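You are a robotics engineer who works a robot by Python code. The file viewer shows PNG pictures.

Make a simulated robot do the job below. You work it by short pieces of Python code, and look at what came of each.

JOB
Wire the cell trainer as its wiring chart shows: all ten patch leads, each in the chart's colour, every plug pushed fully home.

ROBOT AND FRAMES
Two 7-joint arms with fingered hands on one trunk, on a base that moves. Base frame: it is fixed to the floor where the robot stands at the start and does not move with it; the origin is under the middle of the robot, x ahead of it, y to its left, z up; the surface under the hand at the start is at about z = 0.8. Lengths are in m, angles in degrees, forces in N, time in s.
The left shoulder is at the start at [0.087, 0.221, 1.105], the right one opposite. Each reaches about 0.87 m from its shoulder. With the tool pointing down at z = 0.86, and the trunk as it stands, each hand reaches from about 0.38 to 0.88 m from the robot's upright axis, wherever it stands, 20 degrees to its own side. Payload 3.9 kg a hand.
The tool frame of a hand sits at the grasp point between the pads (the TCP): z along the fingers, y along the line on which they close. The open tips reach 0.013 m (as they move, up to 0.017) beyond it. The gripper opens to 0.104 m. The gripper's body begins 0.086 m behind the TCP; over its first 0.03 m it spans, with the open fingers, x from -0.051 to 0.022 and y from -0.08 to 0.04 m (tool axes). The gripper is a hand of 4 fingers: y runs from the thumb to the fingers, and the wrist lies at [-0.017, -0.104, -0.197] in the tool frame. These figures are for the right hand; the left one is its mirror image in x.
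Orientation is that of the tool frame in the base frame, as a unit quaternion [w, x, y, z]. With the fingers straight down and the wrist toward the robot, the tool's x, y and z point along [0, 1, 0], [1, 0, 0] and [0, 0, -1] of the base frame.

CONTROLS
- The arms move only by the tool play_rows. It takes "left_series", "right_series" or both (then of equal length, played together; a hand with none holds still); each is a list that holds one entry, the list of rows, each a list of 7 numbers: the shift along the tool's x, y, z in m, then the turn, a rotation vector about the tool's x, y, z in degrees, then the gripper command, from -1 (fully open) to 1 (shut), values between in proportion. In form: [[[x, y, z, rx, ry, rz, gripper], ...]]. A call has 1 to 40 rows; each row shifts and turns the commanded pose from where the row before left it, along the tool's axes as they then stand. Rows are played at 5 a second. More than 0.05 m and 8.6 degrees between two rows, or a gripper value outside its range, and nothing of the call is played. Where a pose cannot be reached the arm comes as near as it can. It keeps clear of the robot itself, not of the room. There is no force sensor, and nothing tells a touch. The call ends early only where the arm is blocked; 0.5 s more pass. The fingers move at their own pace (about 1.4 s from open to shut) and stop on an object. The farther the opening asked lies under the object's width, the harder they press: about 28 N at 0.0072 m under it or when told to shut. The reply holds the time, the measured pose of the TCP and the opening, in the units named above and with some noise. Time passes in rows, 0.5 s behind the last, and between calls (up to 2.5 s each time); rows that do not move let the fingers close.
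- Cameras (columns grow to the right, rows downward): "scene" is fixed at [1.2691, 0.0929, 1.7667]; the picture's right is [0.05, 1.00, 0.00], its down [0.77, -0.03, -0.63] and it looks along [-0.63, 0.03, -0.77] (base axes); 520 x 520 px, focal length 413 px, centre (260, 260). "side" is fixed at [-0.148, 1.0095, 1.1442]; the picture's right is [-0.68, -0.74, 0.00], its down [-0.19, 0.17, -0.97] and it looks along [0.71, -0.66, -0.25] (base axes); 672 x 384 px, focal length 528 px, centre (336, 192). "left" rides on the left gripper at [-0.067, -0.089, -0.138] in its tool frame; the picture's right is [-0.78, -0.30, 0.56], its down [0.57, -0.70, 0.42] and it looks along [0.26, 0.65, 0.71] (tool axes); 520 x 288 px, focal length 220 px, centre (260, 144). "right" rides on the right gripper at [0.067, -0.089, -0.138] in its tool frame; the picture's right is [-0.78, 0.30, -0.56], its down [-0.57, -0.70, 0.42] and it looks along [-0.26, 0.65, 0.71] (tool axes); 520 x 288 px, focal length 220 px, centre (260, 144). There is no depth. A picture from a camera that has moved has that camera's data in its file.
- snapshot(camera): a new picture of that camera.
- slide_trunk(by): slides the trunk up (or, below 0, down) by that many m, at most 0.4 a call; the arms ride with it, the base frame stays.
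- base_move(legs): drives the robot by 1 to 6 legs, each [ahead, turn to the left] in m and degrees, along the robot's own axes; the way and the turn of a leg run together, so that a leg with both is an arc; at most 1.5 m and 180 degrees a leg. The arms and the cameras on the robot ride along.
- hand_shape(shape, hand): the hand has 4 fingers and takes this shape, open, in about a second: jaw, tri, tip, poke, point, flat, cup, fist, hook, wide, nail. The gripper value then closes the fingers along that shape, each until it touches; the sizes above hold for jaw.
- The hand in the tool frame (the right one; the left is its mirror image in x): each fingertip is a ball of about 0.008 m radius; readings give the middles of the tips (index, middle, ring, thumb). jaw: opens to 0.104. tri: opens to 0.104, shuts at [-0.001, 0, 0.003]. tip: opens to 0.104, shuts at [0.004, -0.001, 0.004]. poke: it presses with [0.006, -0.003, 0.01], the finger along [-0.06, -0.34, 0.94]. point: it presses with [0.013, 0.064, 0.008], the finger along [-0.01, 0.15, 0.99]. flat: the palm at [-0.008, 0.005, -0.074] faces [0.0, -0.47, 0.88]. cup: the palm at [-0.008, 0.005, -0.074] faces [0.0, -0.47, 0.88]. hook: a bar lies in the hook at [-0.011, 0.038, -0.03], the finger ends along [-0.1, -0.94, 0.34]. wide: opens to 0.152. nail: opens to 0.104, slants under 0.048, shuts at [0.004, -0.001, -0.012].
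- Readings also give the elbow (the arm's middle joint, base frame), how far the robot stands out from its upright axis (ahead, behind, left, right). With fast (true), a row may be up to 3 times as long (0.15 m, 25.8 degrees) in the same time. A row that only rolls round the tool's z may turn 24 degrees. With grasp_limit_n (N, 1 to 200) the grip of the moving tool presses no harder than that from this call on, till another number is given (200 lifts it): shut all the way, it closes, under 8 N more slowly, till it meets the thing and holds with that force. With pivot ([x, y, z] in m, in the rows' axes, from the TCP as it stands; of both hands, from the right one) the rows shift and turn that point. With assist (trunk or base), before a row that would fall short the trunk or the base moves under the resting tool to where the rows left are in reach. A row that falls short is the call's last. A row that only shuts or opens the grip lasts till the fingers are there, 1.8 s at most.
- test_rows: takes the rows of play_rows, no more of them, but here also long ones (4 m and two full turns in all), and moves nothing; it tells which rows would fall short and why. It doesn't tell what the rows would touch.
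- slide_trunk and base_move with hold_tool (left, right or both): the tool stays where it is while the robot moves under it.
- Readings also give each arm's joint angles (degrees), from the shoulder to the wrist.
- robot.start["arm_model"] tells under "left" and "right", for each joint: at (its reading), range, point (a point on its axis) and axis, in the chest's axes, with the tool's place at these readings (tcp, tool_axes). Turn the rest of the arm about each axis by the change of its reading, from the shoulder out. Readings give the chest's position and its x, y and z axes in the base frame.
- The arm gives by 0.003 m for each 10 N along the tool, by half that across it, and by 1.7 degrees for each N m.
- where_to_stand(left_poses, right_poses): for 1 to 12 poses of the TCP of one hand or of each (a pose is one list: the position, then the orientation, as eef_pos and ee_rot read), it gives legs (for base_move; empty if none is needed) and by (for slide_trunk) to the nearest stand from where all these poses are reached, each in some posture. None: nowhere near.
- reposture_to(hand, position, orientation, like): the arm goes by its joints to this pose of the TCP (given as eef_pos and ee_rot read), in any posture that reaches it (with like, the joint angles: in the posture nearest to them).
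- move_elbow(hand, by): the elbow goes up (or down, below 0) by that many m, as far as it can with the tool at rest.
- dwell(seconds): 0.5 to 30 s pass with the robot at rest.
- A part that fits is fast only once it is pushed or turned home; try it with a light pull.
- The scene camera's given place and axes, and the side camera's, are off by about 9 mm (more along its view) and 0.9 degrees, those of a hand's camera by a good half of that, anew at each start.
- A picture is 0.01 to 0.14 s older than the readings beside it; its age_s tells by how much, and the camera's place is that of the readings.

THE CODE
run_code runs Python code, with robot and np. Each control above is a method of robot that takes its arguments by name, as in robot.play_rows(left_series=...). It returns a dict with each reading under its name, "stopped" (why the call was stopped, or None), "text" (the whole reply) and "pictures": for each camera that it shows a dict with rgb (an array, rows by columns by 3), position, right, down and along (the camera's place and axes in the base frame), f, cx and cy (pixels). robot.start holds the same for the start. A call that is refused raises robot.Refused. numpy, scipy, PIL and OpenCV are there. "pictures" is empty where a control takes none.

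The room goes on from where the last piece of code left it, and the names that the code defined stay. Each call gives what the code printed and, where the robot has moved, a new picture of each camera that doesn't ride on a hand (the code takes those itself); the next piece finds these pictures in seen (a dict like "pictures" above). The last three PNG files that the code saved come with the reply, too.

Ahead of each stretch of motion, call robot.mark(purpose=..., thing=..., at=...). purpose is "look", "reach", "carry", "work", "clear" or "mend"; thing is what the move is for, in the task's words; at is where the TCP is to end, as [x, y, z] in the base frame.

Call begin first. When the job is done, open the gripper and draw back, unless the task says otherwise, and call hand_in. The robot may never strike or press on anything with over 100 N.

Request:
begin()

```text
The code runs in /workdir/runs/start0.
clock: 0.0
left_eef_pos: [0.5171, 0.2514, 1.141]
left_ee_rot: [0.0, 0.707, 0.707, 0.0]
left_width: 0.1038
left_shape: jaw
left_fingertips: [[-0.0117, 0.0582, 0.0029], [0.0114, 0.0592, 0.0041], [0.0354, 0.0601, -0.0004], [0.0004, -0.0595, 0.0007]]
left_joint angles: [53.6, 70.6, -9.3, 123.5, 75.0, -107.1, 50.3]
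left_elbow: [0.2446, 0.4636, 1.0962]
right_eef_pos: [0.5823, -0.1122, 1.1148]
right_ee_rot: [0.0, 0.707, 0.707, 0.0]
right_width: 0.1039
right_shape: jaw
right_fingertips: [[0.0118, 0.059, 0.0031], [-0.0109, 0.0597, 0.0043], [-0.0358, 0.0586, -0.0007], [-0.001, -0.0598, 0.0008]]
right_joint angles: [82.7, 60.0, -41.8, 92.8, -110.2, 95.4, -135.3]
right_elbow: [0.32, -0.3938, 1.1591]
trunk travel left (down, up): [-0.55, 0.39]
robot x, y, heading: [-0.0035, 0.002, -0.1]
stands out: [0.66, 0.235, 0.542, 0.471]
chest position: [-0.0, 0.0007, 1.0977]
chest axes: [[1.0, 0.0, -0.0002], [0.0, 1.0, 0.0], [0.0002, 0.0, 1.0]]
at 0 s; pictures: scene, side
```

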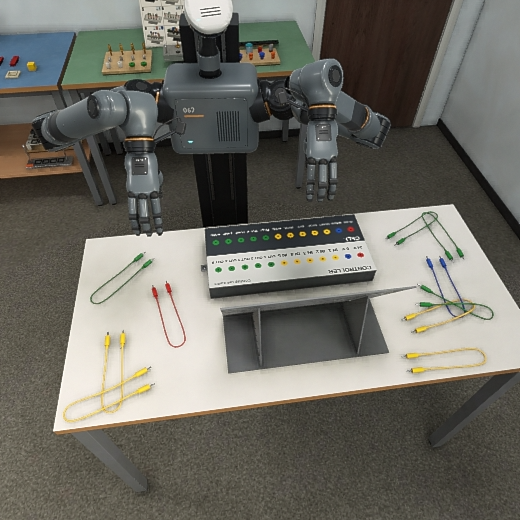

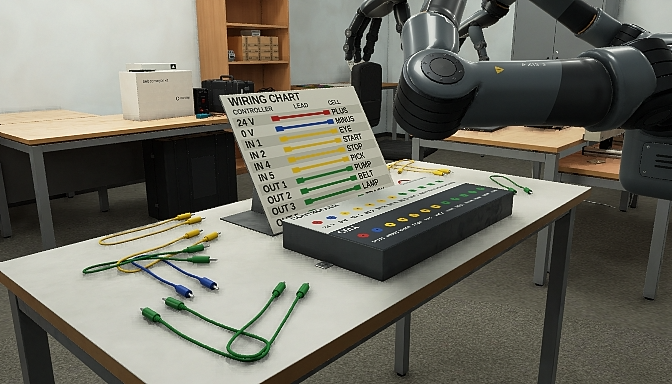

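```python
import numpy as np, cv2, json
from PIL import Image
print(robot.start.keys())
print(robot.start['arm_model'])
P={}
for c in ['scene','side','left','right']:
    r=robot.snapshot(camera=c)
    P[c]=r['pictures'][c]
    print(c,{k:v for k,v in P[c].items() if k!='rgb'})
def save(rgb,name,box=None,s=3):
    im=Image.fromarray(rgb)
    if box: im=im.crop(box)
    im=im.resize((int(im.width*s),int(im.height*s)),Image.LANCZOS); im.save(name)
save(P['left']['rgb'],'l.png',s=2)
save(P['right']['rgb'],'r.png',s=2)
save(P['side']['rgb'],'side.png',box=(200,70,540,300),s=4)
print(r['text'])
```

```text
dict_keys(['stopped', 'text', 'clock', 'left_eef_pos', 'left_ee_rot', 'left_width', 'left_shape', 'left_fingertips', 'left_joint angles', 'left_elbow', 'right_eef_pos', 'right_ee_rot', 'right_width', 'right_shape', 'right_fingertips', 'right_joint angles', 'right_elbow', 'trunk travel left (down, up)', 'robot x, y, heading', 'stands out', 'chest position', 'chest axes', 'pictures', 'arm_model'])
{'left': {'at': [53.63, 70.62, -9.33, 123.53, 75.02, -107.15, 50.29], 'range': [[-66.0, 170.0], [-23.0, 147.0], [-147.0, 147.0], [2.0, 144.0], [-164.0, 164.0], [-115.0, 115.0], [-172.0, 172.0]], 'point': [[0.0698, 0.1535, 0.0001], [0.0863, 0.2205, 0.0081], [0.128, 0.2961, -0.0006], [0.2456, 0.4635, -0.0013], [0.3027, 0.4, 0.0728], [0.4124, 0.2689, 0.241], [0.4455, 0.2689, 0.1971]], 'axis': [[0.0001, -0.9553, -0.2956], [0.5928, -0.238, 0.7694], [-0.4798, -0.8717, 0.1001], [0.5421, -0.3842, -0.7473], [-0.31, 0.7352, -0.6028], [-0.6144, -0.6388, -0.4631], [-0.6019, 0.0, 0.7985]], 'slides': [False, False, False, False, False, False, False], 'tcp': [0.5168, 0.2521, 0.0445], 'tool_axes': [[0.0001, 1.0, 0.0001], [1.0, -0.0001, 0.0002], [0.0002, 0.0001, -1.0]]}, 'right': {'at': [82.73, 59.96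, -41.78, 92.75, -110.21, 95.44, -135.28], 'range': [[-66.0, 170.0], [-23.0, 147.0], [-147.0, 147.0], [2.0, 144.0], [-164.0, 164.0], [-115.0, 115.0], [-172.0, 172.0]], 'point': [[0.0698, -0.1536, 0.0001], [0.0902, -0.2178, 0.0172], [0.1533, -0.2765, 0.0269], [0.3169, -0.3934, 0.0648], [0.3947, -0.3362, 0.1235], [0.4777, -0.1301, 0.2137], [0.5108, -0.13, 0.1698]], 'axis': [[-0.0001, -0.9554, 0.2955], [-0.1263, -0.2931, -0.9477], [0.7281, -0.6762, 0.1121], [-0.4182, -0.3087, 0.8543], [0.5075, 0.7006, 0.5016], [-0.5625, 0.7104, -0.4231], [0.6017, 0.0007, -0.7987]], 'slides': [False, False, False, False, False, False, False], 'tcp': [0.5821, -0.1131, 0.0172], 'tool_axes': [[-0.0006, 1.0, 0.0004], [1.0, 0.0006, -0.0001], [-0.0001, 0.0004, -1.0]]}}
scene {'position': array([1.2691, 0.0929, 1.7667]), 'right': array([0.0451, 0.999 , 0.    ]), 'down': array([ 0.7737, -0.0349, -0.6326]), 'along': array([-0.632 ,  0.0285, -0.7745]), 'f': 413.4, 'cx': 260.0, 'cy': 260.0, 'age_s': 0.048}
side {'position': array([-0.148 ,  1.0095,  1.1442]), 'right': array([-0.6779, -0.7352,  0.    ]), 'down': array([-0.1873,  0.1727, -0.967 ]), 'along': array([ 0.7109, -0.6555, -0.2548]), 'f': 527.5, 'cx': 336.0, 'cy': 192.0, 'age_s': 0.029}
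left {'position': array([0.4278, 0.1855, 1.279 ]), 'right': array([-0.296 , -0.7775, -0.5549]), 'down': array([-0.7025,  0.5708, -0.425 ]), 'along': array([ 0.6472,  0.264 , -0.7152]), 'f': 220.3, 'cx': 260.0, 'cy': 144.0, 'age_s': 0.042}
right {'position': array([ 0.4938, -0.0461,  1.252 ]), 'right': array([ 0.2975, -0.7756,  0.5567]), 'down': array([-0.7012, -0.5732, -0.4238]), 'along': array([ 0.6479, -0.2643, -0.7144]), 'f': 220.3, 'cx': 260.0, 'cy': 144.0, 'age_s': 0.031}
taken
at 0 s; pictures: l.png, r.png, side.png
```

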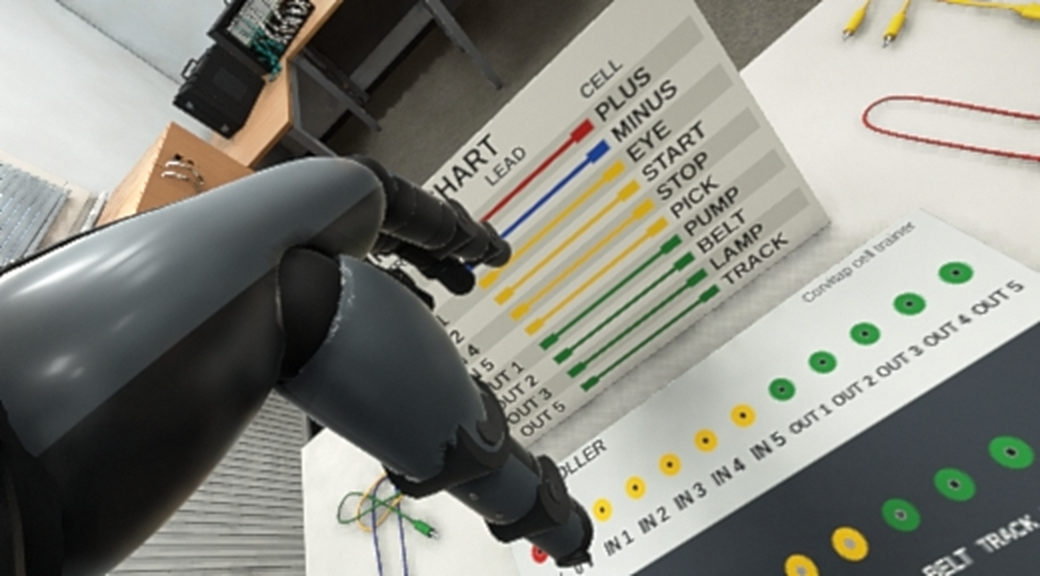

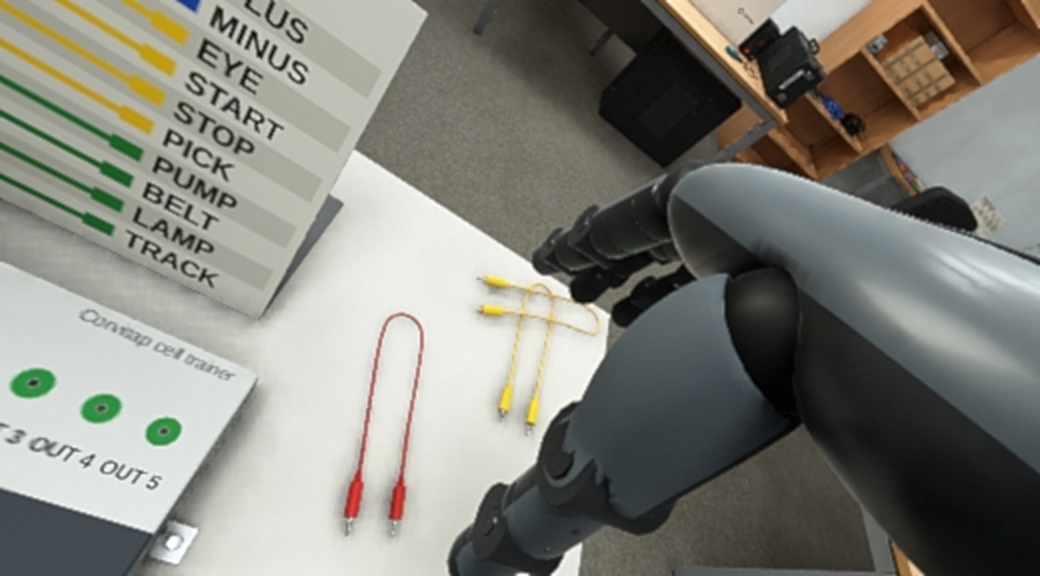

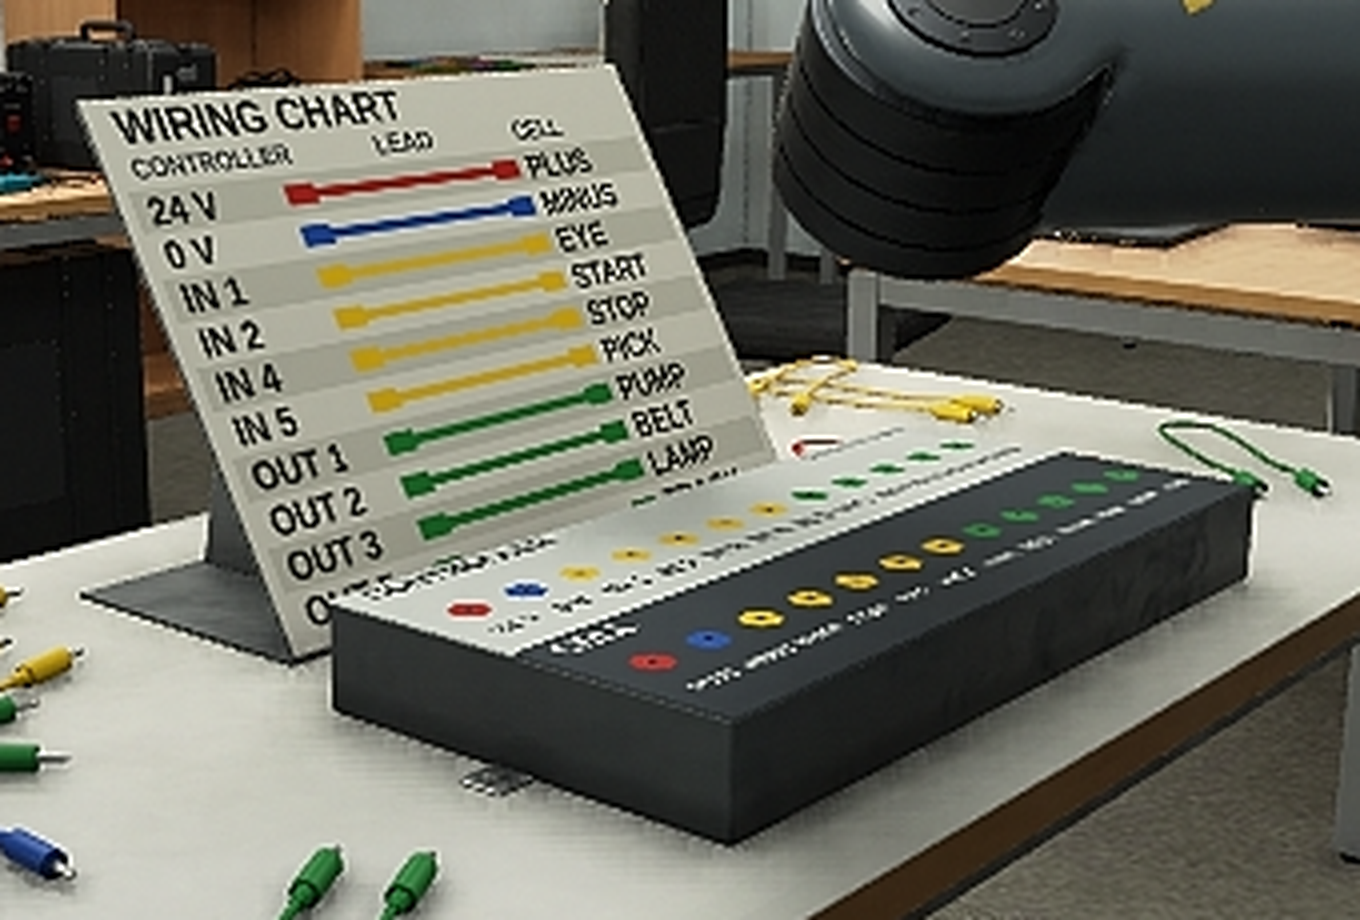

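```python
def avg(c,n=8):
    ps=[robot.snapshot(camera=c)['pictures'][c] for _ in range(n)]
    p=dict(ps[-1]); p['rgb']=np.mean([q['rgb'].astype(float) for q in ps],0).round().astype(np.uint8)
    for k in ['position','right','down','along']: p[k]=np.mean([q[k] for q in ps],0)
    return p
for c in P: P[c]=avg(c)
P0=dict(P)
im=Image.fromarray(P['scene']['rgb']).crop((195,205,385,305)).resize((190*8,100*8),Image.LANCZOS).rotate(180); im.save('a.png')
save(P['scene']['rgb'],'b.png',box=(370,195,520,395),s=6)
save(P['scene']['rgb'],'c.png',box=(45,230,215,440),s=6)
print(robot.snapshot(camera='scene')['text'])
```

```text
taken
at 0 s; pictures: a.png, b.png, c.png
```

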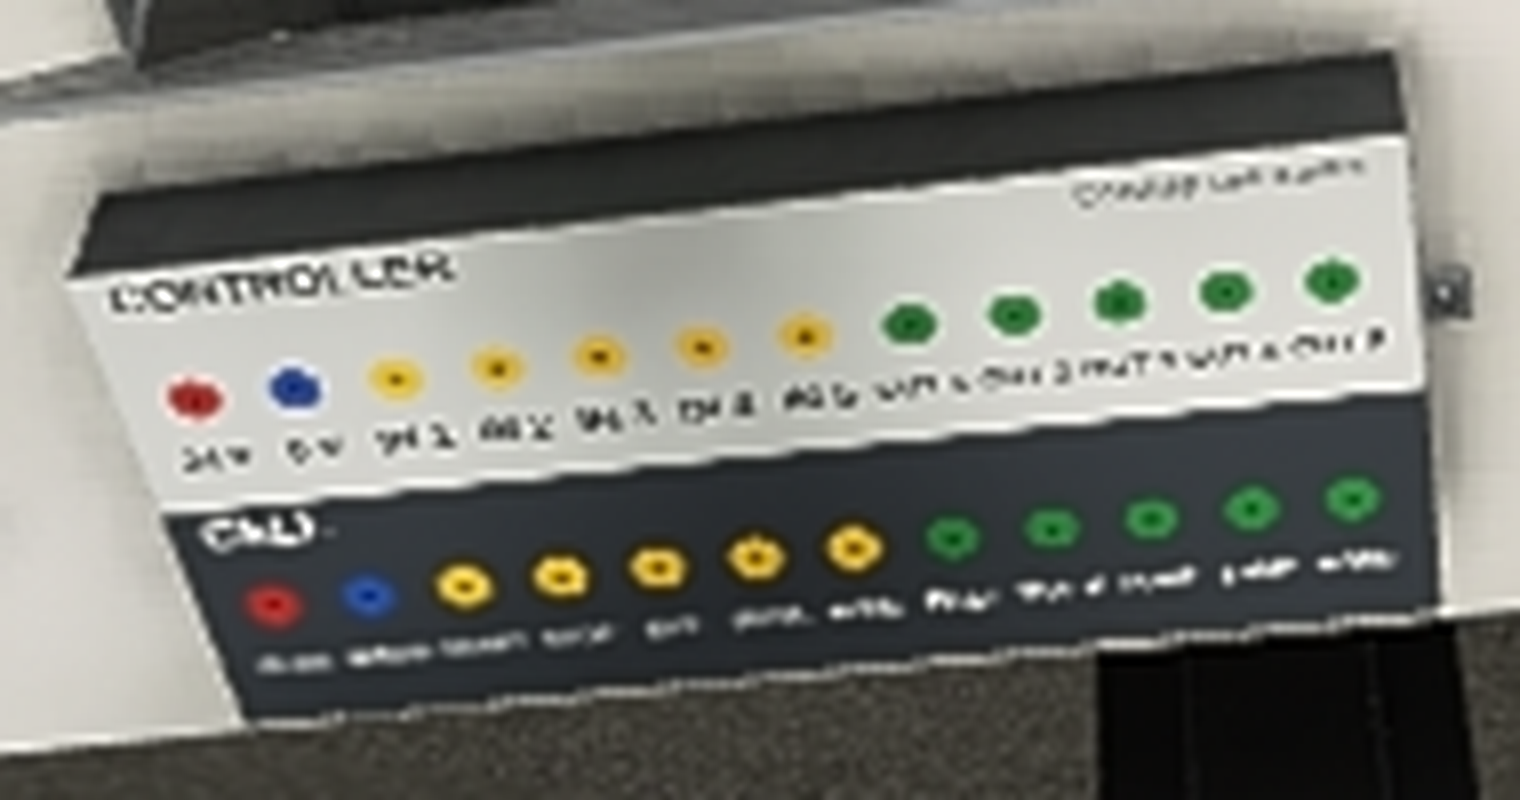

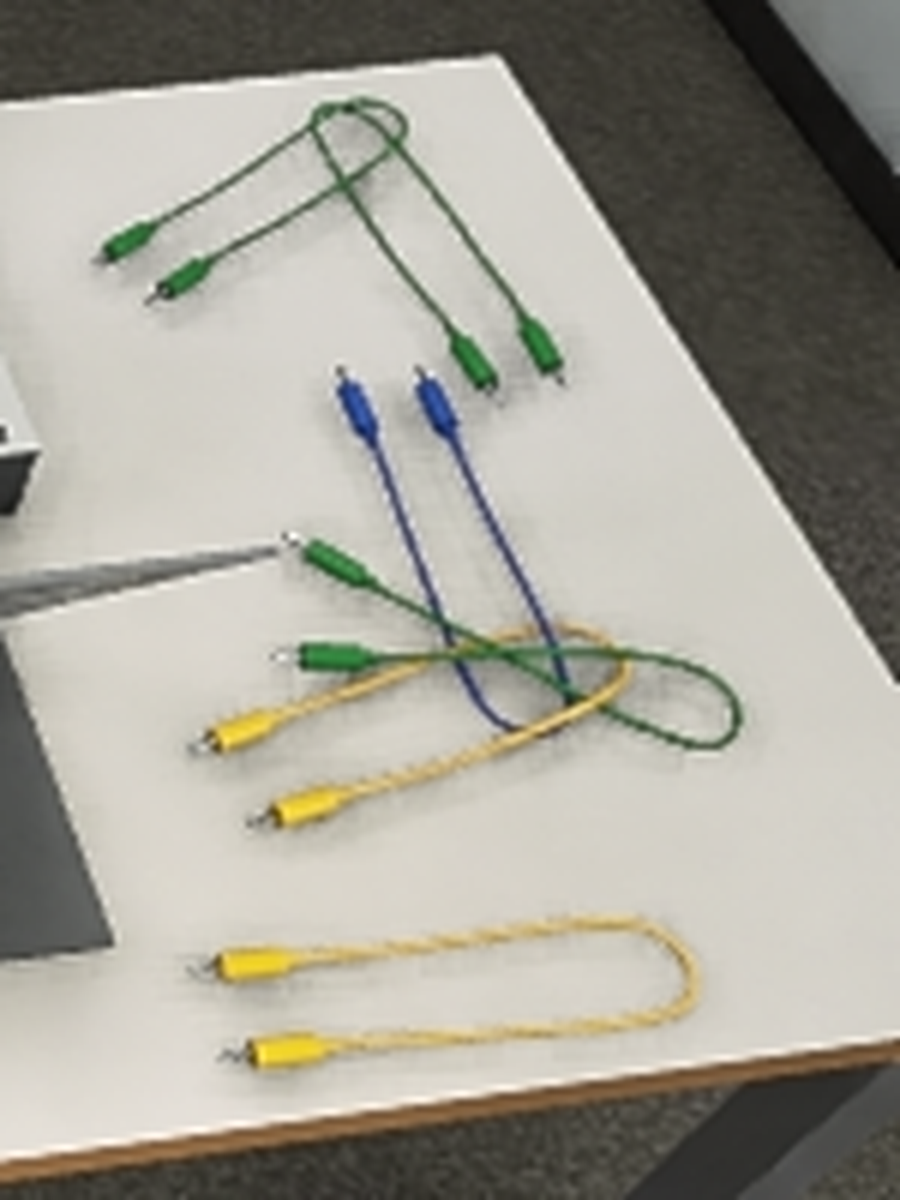

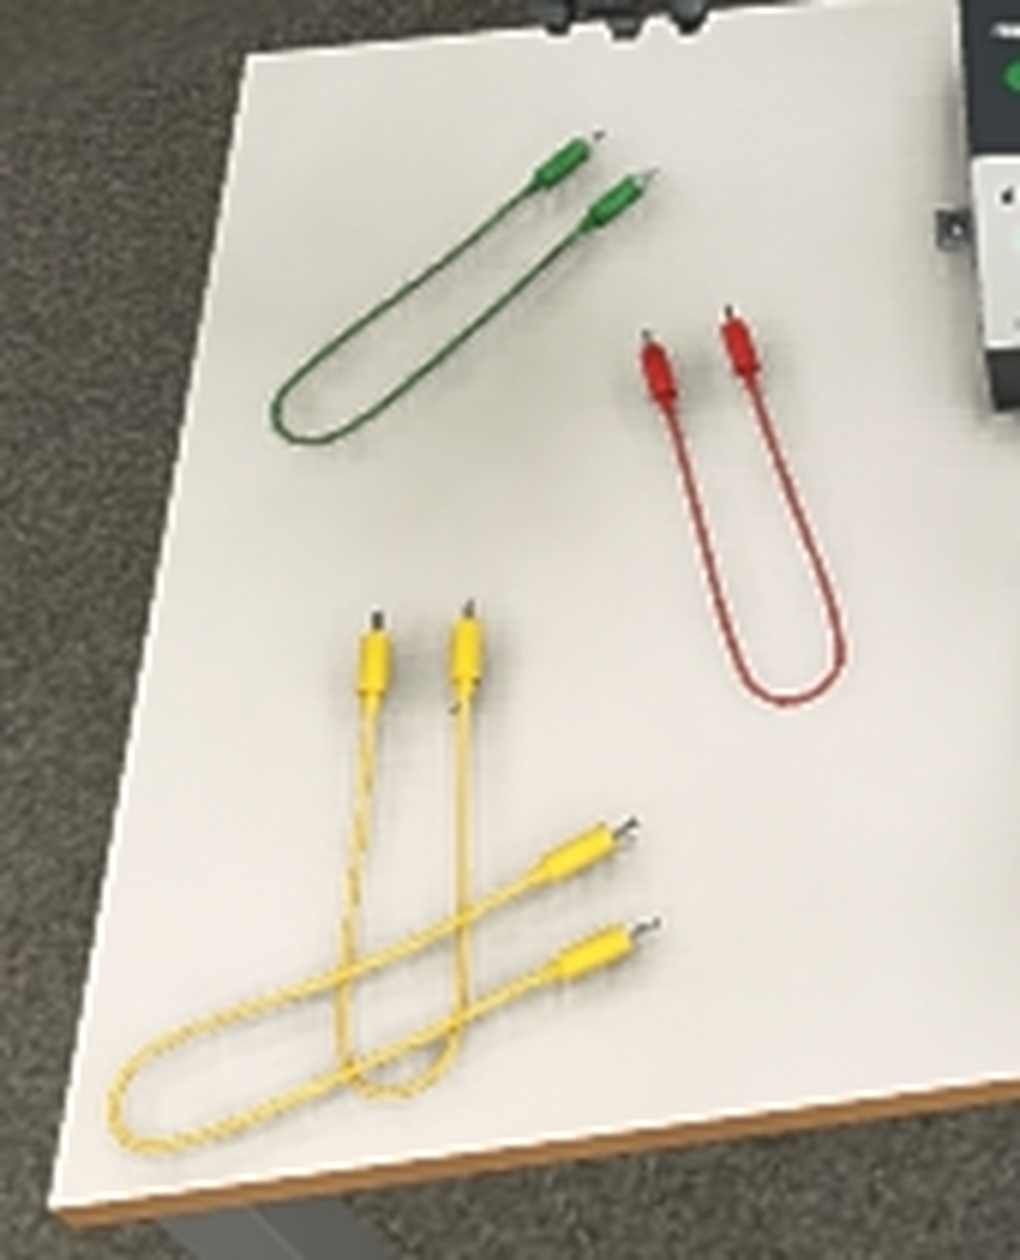

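```python
from scipy import ndimage as ndi
from scipy.spatial.transform import Rotation as Rot
from scipy.optimize import least_squares
np.set_printoptions(precision=4,suppress=True,linewidth=160)
def blobs(rgb,box=None,minA=6,sat=70):
    f=rgb.astype(float); ch=f.max(2)-f.min(2)
    m=ch>sat
    if box:
        mm=np.zeros_like(m); mm[box[1]:box[3],box[0]:box[2]]=True; m&=mm
    m=ndi.binary_fill_holes(m)
    l,n=ndi.label(m); out=[]
    for i in range(1,n+1):
        ys,xs=np.nonzero(l==i)
        if len(ys)<minA: continue
        col=f[ys,xs].mean(0)
        out.append((round(xs.mean()+.5,2),round(ys.mean()+.5,2),len(ys),col.round().astype(int).tolist()))
    return sorted(out)
for c,box,sat in [('scene',(205,220,370,280),35),('side',(305,170,500,245),35),('left',(255,120,520,288),40),('right',(0,170,110,240),40)]:
    print(c)
    for b in blobs(P[c]['rgb'],box,sat=sat,minA=4): print('  ',b)
save(P['left']['rgb'],'a.png',box=(240,90,520,288),s=5)
save(P['right']['rgb'],'b.png',box=(0,120,320,288),s=5)
save(P['side']['rgb'],'c.png',box=(80,200,330,370),s=6)
```

```text
scene
   (np.float64(215.76), np.float64(242.76), 31, [56, 121, 70])
   (np.float64(218.42), np.float64(269.78), 25, [70, 125, 74])
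   (np.float64(228.5), np.float64(241.41), 32, [54, 118, 68])
   (np.float64(231.93), np.float64(268.59), 23, [69, 122, 73])
   (np.float64(241.0), np.float64(240.17), 30, [53, 113, 66])
   (np.float64(245.0), np.float64(267.23), 22, [62, 117, 67])
   (np.float64(253.46), np.float64(238.91), 27, [51, 110, 63])
   (np.float64(258.0), np.float64(265.67), 24, [69, 120, 72])
   (np.float64(265.85), np.float64(237.65), 26, [46, 103, 57])
   (np.float64(271.29), np.float64(264.61), 19, [53, 104, 57])
   (np.float64(278.03), np.float64(236.43), 43, [146, 122, 48])
   (np.float64(284.3), np.float64(263.0), 40, [192, 170, 100])
   (np.float64(290.45), np.float64(235.07), 37, [152, 127, 49])
   (np.float64(297.21), np.float64(261.6), 41, [187, 164, 102])
   (np.float64(302.7), np.float64(234.0), 40, [147, 123, 49])
   (np.float64(310.0), np.float64(260.36), 42, [192, 170, 104])
   (np.float64(314.76), np.float64(232.94), 39, [157, 134, 54])
   (np.float64(322.76), np.float64(258.94), 39, [202, 181, 111])
   (np.float64(326.99), np.float64(231.72), 41, [158, 137, 57])
   (np.float64(335.33), np.float64(257.55), 41, [214, 195, 118])
   (np.float64(338.96), np.float64(230.43), 41, [44, 68, 118])
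   (np.float64(347.96), np.float64(256.35), 26, [68, 86, 138])
   (np.float64(350.77), np.float64(229.26), 37, [131, 51, 51])
   (np.float64(360.5), np.float64(255.0), 36, [183, 114, 109])
side
   (np.float64(317.65), np.float64(222.42), 40, [167, 103, 96])
   (np.float64(325.19), np.float64(174.7), 113, [44, 88, 44])
   (np.float64(331.09), np.float64(184.01), 155, [34, 80, 35])
   (np.float64(331.5), np.float64(217.58), 25, [53, 73, 116])
   (np.float64(331.84), np.float64(195.03), 176, [29, 76, 31])
   (np.float64(345.0), np.float64(213.41), 44, [205, 193, 124])
   (np.float64(358.0), np.float64(209.0), 36, [195, 182, 119])
   (np.float64(363.3), np.float64(235.46), 49, [139, 64, 62])
   (np.float64(370.0), np.float64(205.0), 36, [178, 165, 108])
   (np.float64(377.0), np.float64(230.0), 54, [57, 80, 125])
   (np.float64(381.1), np.float64(201.04), 35, [179, 166, 110])
   (np.float64(390.13), np.float64(224.6), 49, [154, 141, 65])
   (np.float64(392.17), np.float64(197.31), 36, [186, 174, 114])
   (np.float64(400.12), np.float64(181.88), 13, [155, 110, 99])
   (np.float64(402.55), np.float64(219.73), 43, [150, 134, 64])
   (np.float64(402.73), np.float64(193.96), 13, [47, 86, 48])
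   (np.float64(412.72), np.float64(190.94), 9, [59, 101, 62])
   (np.float64(414.33), np.float64(215.29), 42, [142, 125, 58])
   (np.float64(421.5), np.float64(187.12), 8, [59, 100, 61])
   (np.float64(425.47), np.float64(210.95), 38, [141, 125, 64])
   (np.float64(427.93), np.float64(172.05), 185, [191, 173, 100])
   (np.float64(430.79), np.float64(184.07), 7, [66, 106, 69])
   (np.float64(435.76), np.float64(206.68), 38, [139, 123, 63])
   (np.float64(445.74), np.float64(202.68), 17, [65, 111, 74])
   (np.float64(455.0), np.float64(199.0), 16, [75, 124, 85])
   (np.float64(464.03), np.float64(195.34), 19, [75, 122, 85])
   (np.float64(472.5), np.float64(192.0), 14, [84, 136, 94])
   (np.float64(480.73), np.float64(188.96), 13, [84, 131, 94])
left
   (np.float64(261.28), np.float64(125.47), 77, [185, 165, 100])
   (np.float64(269.33), np.float64(277.64), 59, [179, 93, 88])
   (np.float64(269.77), np.float64(133.35), 181, [193, 172, 110])
   (np.float64(274.95), np.float64(170.6), 31, [42, 96, 46])
   (np.float64(277.65), np.float64(141.19), 295, [185, 163, 96])
   (np.float64(281.81), np.float64(177.91), 29, [40, 94, 45])
   (np.float64(288.58), np.float64(184.88), 26, [38, 90, 42])
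   (np.float64(290.58), np.float64(144.63), 344, [191, 170, 106])
   (np.float64(295.17), np.float64(191.5), 18, [35, 84, 39])
   (np.float64(301.29), np.float64(254.99), 114, [226, 204, 97])
   (np.float64(317.8), np.float64(243.82), 121, [217, 193, 91])
   (np.float64(334.64), np.float64(123.2), 37, [39, 95, 44])
   (np.float64(335.02), np.float64(232.43), 128, [202, 175, 79])
   (np.float64(341.85), np.float64(130.96), 37, [38, 92, 44])
   (np.float64(348.36), np.float64(139.06), 36, [37, 91, 42])
   (np.float64(352.93), np.float64(220.35), 136, [196, 169, 75])
   (np.float64(354.23), np.float64(147.23), 26, [35, 87, 40])
   (np.float64(371.6), np.float64(207.84), 142, [202, 175, 76])
   (np.float64(391.09), np.float64(194.76), 114, [62, 129, 72])
   (np.float64(400.32), np.float64(283.14), 163, [180, 151, 49])
   (np.float64(411.3), np.float64(181.28), 123, [69, 141, 80])
   (np.float64(424.97), np.float64(271.95), 264, [181, 152, 47])
   (np.float64(432.57), np.float64(166.98), 138, [71, 145, 83])
   (np.float64(450.5), np.float64(257.5), 239, [50, 118, 63])
   (np.float64(454.83), np.float64(152.09), 147, [71, 145, 83])
   (np.float64(477.4), np.float64(242.23), 264, [52, 126, 66])
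   (np.float64(477.93), np.float64(136.56), 158, [70, 145, 82])
   (np.float64(505.69), np.float64(226.19), 291, [54, 133, 70])
right
   (np.float64(16.51), np.float64(191.71), 273, [66, 141, 81])
   (np.float64(50.59), np.float64(204.41), 241, [70, 144, 84])
   (np.float64(81.74), np.float64(215.89), 198, [68, 142, 81])
at 0 s; pictures: a.png, b.png, c.png
```

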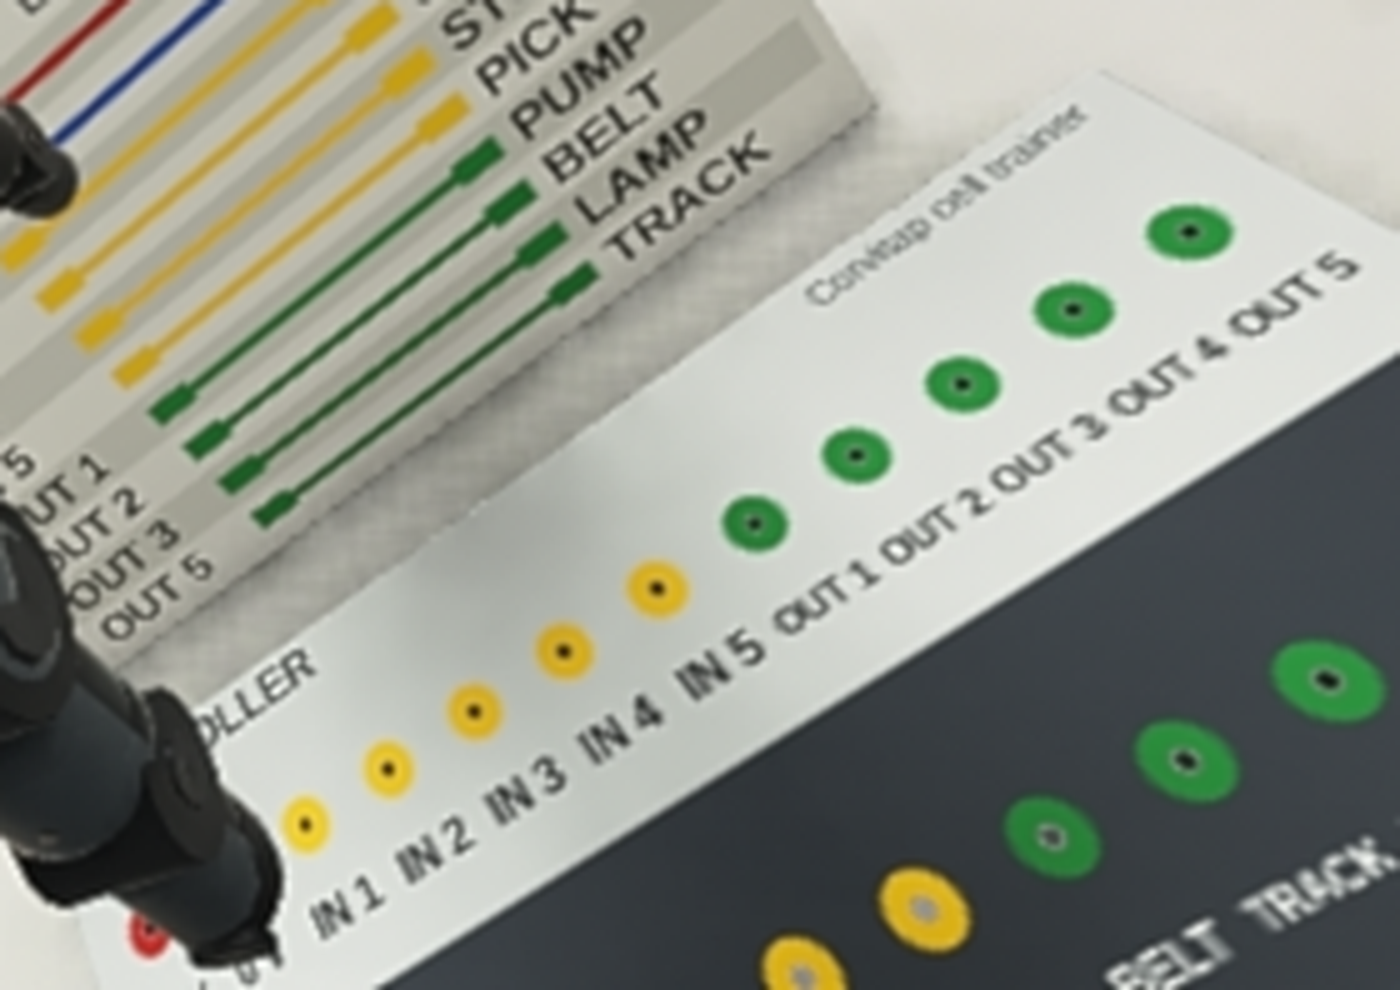

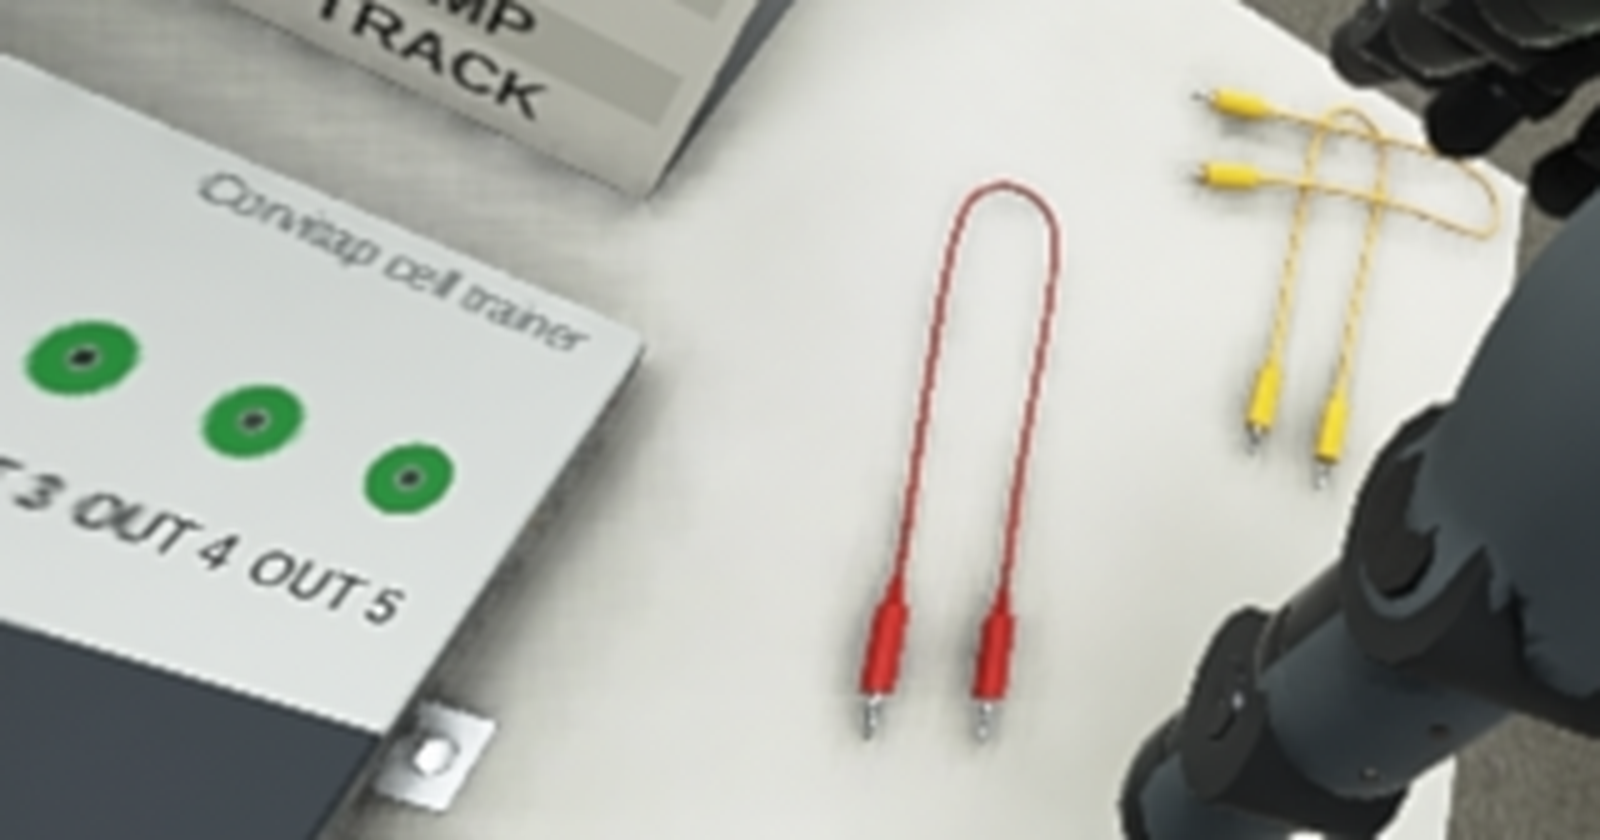

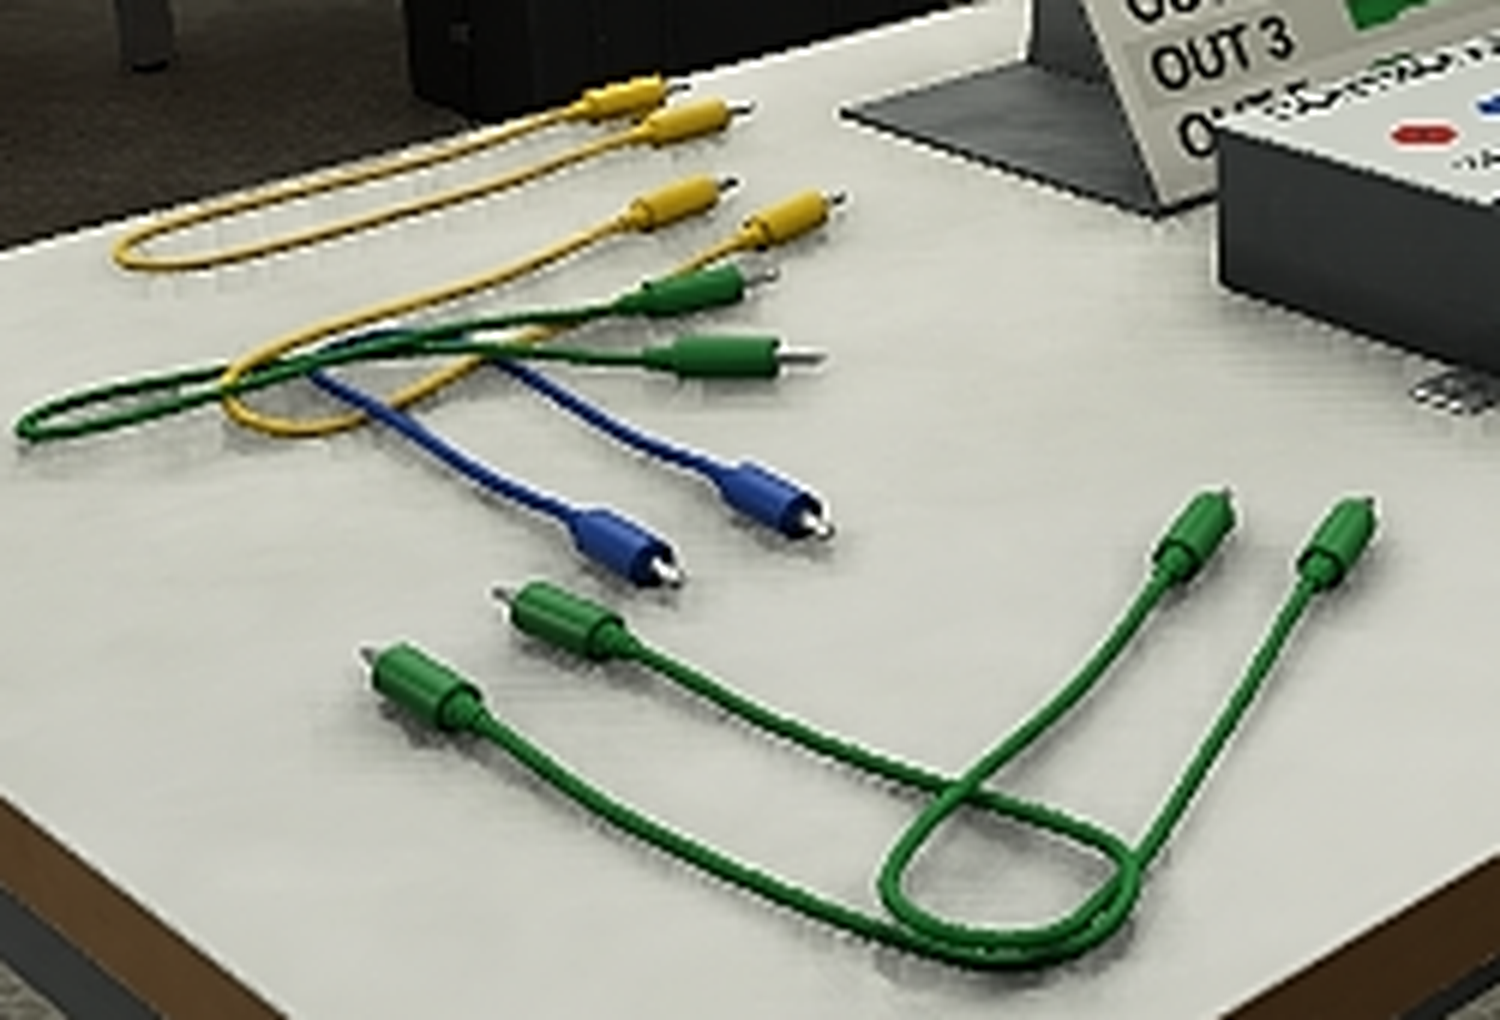

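```python
def camR(p): return np.stack([p['right'],p['down'],p['along']],1)
def ortho(M):
    u,s,vt=np.linalg.svd(M); return u@vt
def corr(p,d):
    q=dict(p); R=ortho(camR(p)); q['position']=p['position']+R@d[:3]
    R=R@Rot.from_rotvec(d[3:6]).as_matrix(); q['right'],q['down'],q['along']=R.T; return q
def proj(p,X):
    X=np.asarray(X,float); c=(X-p['position'])@camR(p)
    return np.stack([p['cx']+p['f']*c[...,0]/c[...,2],p['cy']+p['f']*c[...,1]/c[...,2]],-1)
def ray(p,uv):
    d=camR(p)@np.array([(uv[0]-p['cx'])/p['f'],(uv[1]-p['cy'])/p['f'],1]); return d/np.linalg.norm(d)
def onz(p,uv,z):
    d=ray(p,uv); return p['position']+d*(z-p['position'][2])/d[2]
def tri(obs):
    A=np.zeros((3,3));b=np.zeros(3)
    for p,uv in obs:
        d=ray(p,uv);M=np.eye(3)-np.outer(d,d);A+=M;b+=M@p['position']
    return np.linalg.solve(A,b)
# socket obs: (row, idx) row 0 controller, 1 cell; idx 0 = red
sc=[b[:2] for b in blobs(P['scene']['rgb'],(205,220,370,280),sat=35,minA=4)][::-1]
obs=[]
for i in range(12):
    obs.append(('scene',0,i,sc[2*i])); obs.append(('scene',1,i,sc[2*i+1]))
for i,uv in enumerate([(317.65,222.42),(331.5,217.58),(345,213.41),(358,209),(370,205),(381.1,201.04),(392.17,197.31),(402.73,193.96),(412.72,190.94),(421.5,187.12),(430.79,184.07)]): obs.append(('side',0,i,uv))
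for i,uv in enumerate([(363.3,235.46),(377,230),(390.13,224.6),(402.55,219.73),(414.33,215.29),(425.47,210.95),(435.76,206.68),(445.74,202.68),(455,199),(464.03,195.34),(472.5,192),(480.73,188.96)]): obs.append(('side',1,i,uv))
for i,uv in enumerate([(301.29,254.99),(317.8,243.82),(335.02,232.43),(352.93,220.35),(371.6,207.84),(391.09,194.76),(411.3,181.28),(432.57,166.98),(454.83,152.09),(477.93,136.56)]): obs.append(('left',0,i+2,uv))
for i,uv in enumerate([(424.97,271.95),(450.5,257.5),(477.4,242.23),(505.69,226.19)]): obs.append(('left',1,i+6,uv))
for i,uv in enumerate([(16.51,191.71),(50.59,204.41),(81.74,215.89)]): obs.append(('right',0,i+9,uv))
def sock(b,row,i):
    x,y,z,yaw,pitch,gap=b[:6]
    u=np.array([np.cos(yaw),np.sin(yaw),0]); v=np.array([-np.sin(yaw),np.cos(yaw),0])
    return np.array([x,y,z])+u*gap*(0.5-row)+v*pitch*(5.5-i)
# plug body centres seen in two cameras
S=lambda x,y:(370+x/6,195+y/6); S2=lambda x,y:(45+x/6,230+y/6); D=lambda x,y:(80+x/6,200+y/6); Rr=lambda x,y:(x/5,120+y/5)
pl={'gA1':[('scene',S(126,243)),('side',D(1345,533))],'gA2':[('scene',S(182,279)),('side',D(1200,527))],
'gB1':[('scene',S(474,364)),('side',D(558,617))],'gB2':[('scene',S(541,347)),('side',D(418,684))],
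'b1':[('scene',S(357,407)),('side',D(772,502))],'b2':[('scene',S(436,405)),('side',D(626,547))],
'gC1':[('scene',S(335,563)),('side',D(727,357))],'gC2':[('scene',S(333,657)),('side',D(697,291))],
'yA1':[('scene',S(241,732)),('side',D(793,217))],'yA2':[('scene',S(305,806)),('side',D(680,201))],
'yB1':[('scene',S(253,964)),('side',D(690,121))],'yB2':[('scene',S(285,1052)),('side',D(627,95))],
'r1':[('scene',S2(740,346)),('right',Rr(884,645))],'r2':[('scene',S2(658,372)),('right',Rr(994,655))],
'yC1':[('scene',S2(467,647)),('right',Rr(1264,398))],'yC2':[('scene',S2(375,661)),('right',Rr(1332,432))],
'yD1':[('scene',S2(583,850)),('right',Rr(1228,176))],'yD2':[('scene',S2(595,950)),('right',Rr(1238,103))]}
names=list(pl); cams=['scene','side','left','right']
def res(v):
    C={c:corr(P0[c],v[6*k:6*k+6]) for k,c in enumerate(cams)}
    b=v[24:30]; zp=v[30]; r=[]
    for c,row,i,uv in obs: r+=list((proj(C[c],sock(b,row,i))-uv)/0.25)
    for k,n in enumerate(names):
        X=np.array([v[31+2*k],v[32+2*k],zp])
        for c,uv in pl[n]: r+=list((proj(C[c],X)-uv)/0.5)
    for k,c in enumerate(cams):
        s=1 if k<2 else .55
        r+=list(v[6*k:6*k+3]/(0.006*s))+list(v[6*k+3:6*k+6]/np.radians(0.55*s))
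    return np.array(r)
v0=np.r_[np.zeros(24),0.5,0.16,0.86,0.1,0.033,0.09,0.807,np.concatenate([onz(P0['scene'],pl[n][0][1],0.807)[:2] for n in names])]
so=least_squares(res,v0); v=so.x
cov=np.linalg.inv(so.jac.T@so.jac); sd=np.sqrt(np.diag(cov))
print('rms',np.sqrt(np.mean(so.fun**2)))
for k,c in enumerate(cams): print(c,v[6*k:6*k+3],np.degrees(v[6*k+3:6*k+6]))
print('board',v[24:30],np.degrees(v[27]),sd[24:30],'zplug',v[30],sd[30])
DC={c:v[6*k:6*k+6].copy() for k,c in enumerate(cams)}
B=v[24:30].copy()
for k,n in enumerate(names): print(n,v[31+2*k:33+2*k])
C={c:corr(P0[c],DC[c]) for c in cams}
for row in (0,1): print(sock(B,row,0),sock(B,row,11))
```

```text
rms 0.5469277550197517
scene [-0.0054 -0.0048 -0.0069] [ 0.3641  0.4378 -0.1605]
side [ 0.0106 -0.0082 -0.002 ] [0.1298 0.4272 0.2212]
left [ 0.0011  0.0017 -0.0014] [-0.1435  0.0112 -0.0725]
right [-0.0046 -0.0035  0.0052] [-0.2051 -0.2793  0.5491]
board [0.4795 0.2124 0.8665 0.0911 0.0373 0.1033] 5.220877414313439 [0.0023 0.0023 0.0029 0.0029 0.0002 0.0005] zplug 0.819795581234949 0.0030171923134956133
gA1 [0.3969 0.5496]
gA2 [0.424 0.573]
gB1 [0.4874 0.7093]
gB2 [0.478  0.7472]
b1 [0.511  0.6405]
b2 [0.5117 0.68  ]
gC1 [0.6055 0.6001]
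gC2 [0.658  0.5812]
yA1 [0.6961 0.5271]
yA2 [0.735  0.5451]
yB1 [0.8091 0.5009]
yB2 [0.8492 0.5032]
r1 [ 0.5724 -0.1315]
r2 [ 0.5851 -0.1686]
yC1 [ 0.7282 -0.2341]
yC2 [ 0.7325 -0.2728]
yD1 [ 0.8223 -0.1732]
yD2 [ 0.8651 -0.1622]
[0.5123 0.4217 0.8665] [0.5497 0.0126 0.8665]
[0.4094 0.4123 0.8665] [0.4468 0.0032 0.8665]
at 0 s; pictures: none, as the robot has not moved
```

```python
T=lambda x,y:(200+x/4,70+y/4)
def topview(p,z,x0,x1,y0,y1,res=0.001):
    # image: up = +x, left = +y
    xs=np.arange(x1,x0,-res); ys=np.arange(y1,y0,-res)
    X,Y=np.meshgrid(xs,ys,indexing='ij'); W=np.stack([X,Y,np.full_like(X,z)],-1)
    uv=proj(p,W)-0.5
    return cv2.remap(p['rgb'],uv[...,0].astype(np.float32),uv[...,1].astype(np.float32),cv2.INTER_CUBIC)
def grid(img,x1,y1,res,step=0.1):
    img=img.copy()
    for x in np.arange(np.floor(x1/step)*step,x1-img.shape[0]*res,-step):
        r=int(round((x1-x)/res)); cv2.line(img,(0,r),(img.shape[1],r),(255,0,255),1); cv2.putText(img,'%.2f'%x,(2,r-2),0,0.45,(255,0,255),1)
    for y in np.arange(np.floor(y1/step)*step,y1-img.shape[1]*res,-step):
        c=int(round((y1-y)/res)); cv2.line(img,(c,0),(c,img.shape[0]),(255,0,255),1); cv2.putText(img,'%.2f'%y,(c+2,12),0,0.45,(255,0,255),1)
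    return img
Image.fromarray(grid(topview(C['scene'],0.818,0.25,1.0,-0.5,0.95),1.0,0.95,0.001)).save('a.png')
# chart corners
print('chart TL',tri([(C['side'],T(78,100)),(C['scene'],S(283,548))]))
print('chart TR',tri([(C['side'],T(615,66)),(C['scene'],(220,309)),(C['right'],(213.5,7))]))
print('chart BR',tri([(C['left'],(240+878/5,90+105/5)),(C['right'],Rr(648,200))]))
print('chart BL',onz(C['side'],T(293,663),0.812))
for n,uv in [('near left',T(735,722)),('far left',T(332,603)),('near right',T(1255,484))]: print(n,onz(C['side'],uv,0.8665))
print('far right',onz(C['right'],Rr(643,333),0.8665))
a=onz(C['side'],T(735,722),0.8665); d=ray(C['side'],T(731,845)); t=np.linalg.norm((a-C['side']['position'])[:2])/np.linalg.norm(d[:2]); print('box foot',C['side']['position']+t*d)
# plug size
for nm,pts in [('gC1',[(645,357),(676,357),(778,357),(826,357)])]:
    W=[onz(C['side'],D(*q),0.8198) for q in pts]; print(nm,np.array(W),[np.linalg.norm(W[i+1]-W[i]) for i in range(3)])
for pts in [[(1003,590),(999,613),(990,700),(982,742)],[(900,575),(892,600),(876,693),(868,740)]]:
    W=[onz(C['right'],Rr(*q),0.8198) for q in pts]; print([np.linalg.norm(W[i+1]-W[i]) for i in range(3)])
X=np.array([0.6055,0.6001,0.82]); print('dia',41/6*((X-C['side']['position'])@C['side']['along'])/527.5)
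pts=[(900,575),(925,400),(945,260),(970,198),(1005,184),(1040,200),(1056,250),(1030,420),(1003,590)]
W=np.array([onz(C['right'],Rr(*q),0.815) for q in pts]); print('cord',np.linalg.norm(np.diff(W,axis=0),axis=1).sum())
save(P0['side']['rgb'],'b.png',box=(175,245,235,305),s=16)
```

```text
chart TL [0.7762 0.4458 1.075 ]
chart TR [0.8119 0.0348 1.0726]
chart BR [0.6655 0.0219 0.817 ]
chart BL [0.636 0.428 0.812]
near left [0.3409 0.4389 0.8665]
far left [0.5623 0.4591 0.8665]
near right [ 0.3869 -0.0314  0.8665]
far right [ 0.6103 -0.0099  0.8665]
box foot [0.3412 0.4392 0.8164]
gC1 [[0.62   0.6176 0.8198]
 [0.6141 0.6113 0.8198]
 [0.5944 0.5906 0.8198]
 [0.5852 0.5808 0.8198]] [np.float64(0.008684258325850718), np.float64(0.02856812961782928), np.float64(0.013440704959268208)]
[np.float64(0.007854548640246088), np.float64(0.028215304649384414), np.float64(0.01297553954204697)]
[np.float64(0.008372342171296671), np.float64(0.028938189053566824), np.float64(0.013799539919376252)]
dia 0.011486746243156242
cord 0.3502095296118508
at 0 s; pictures: a.png, b.png
```

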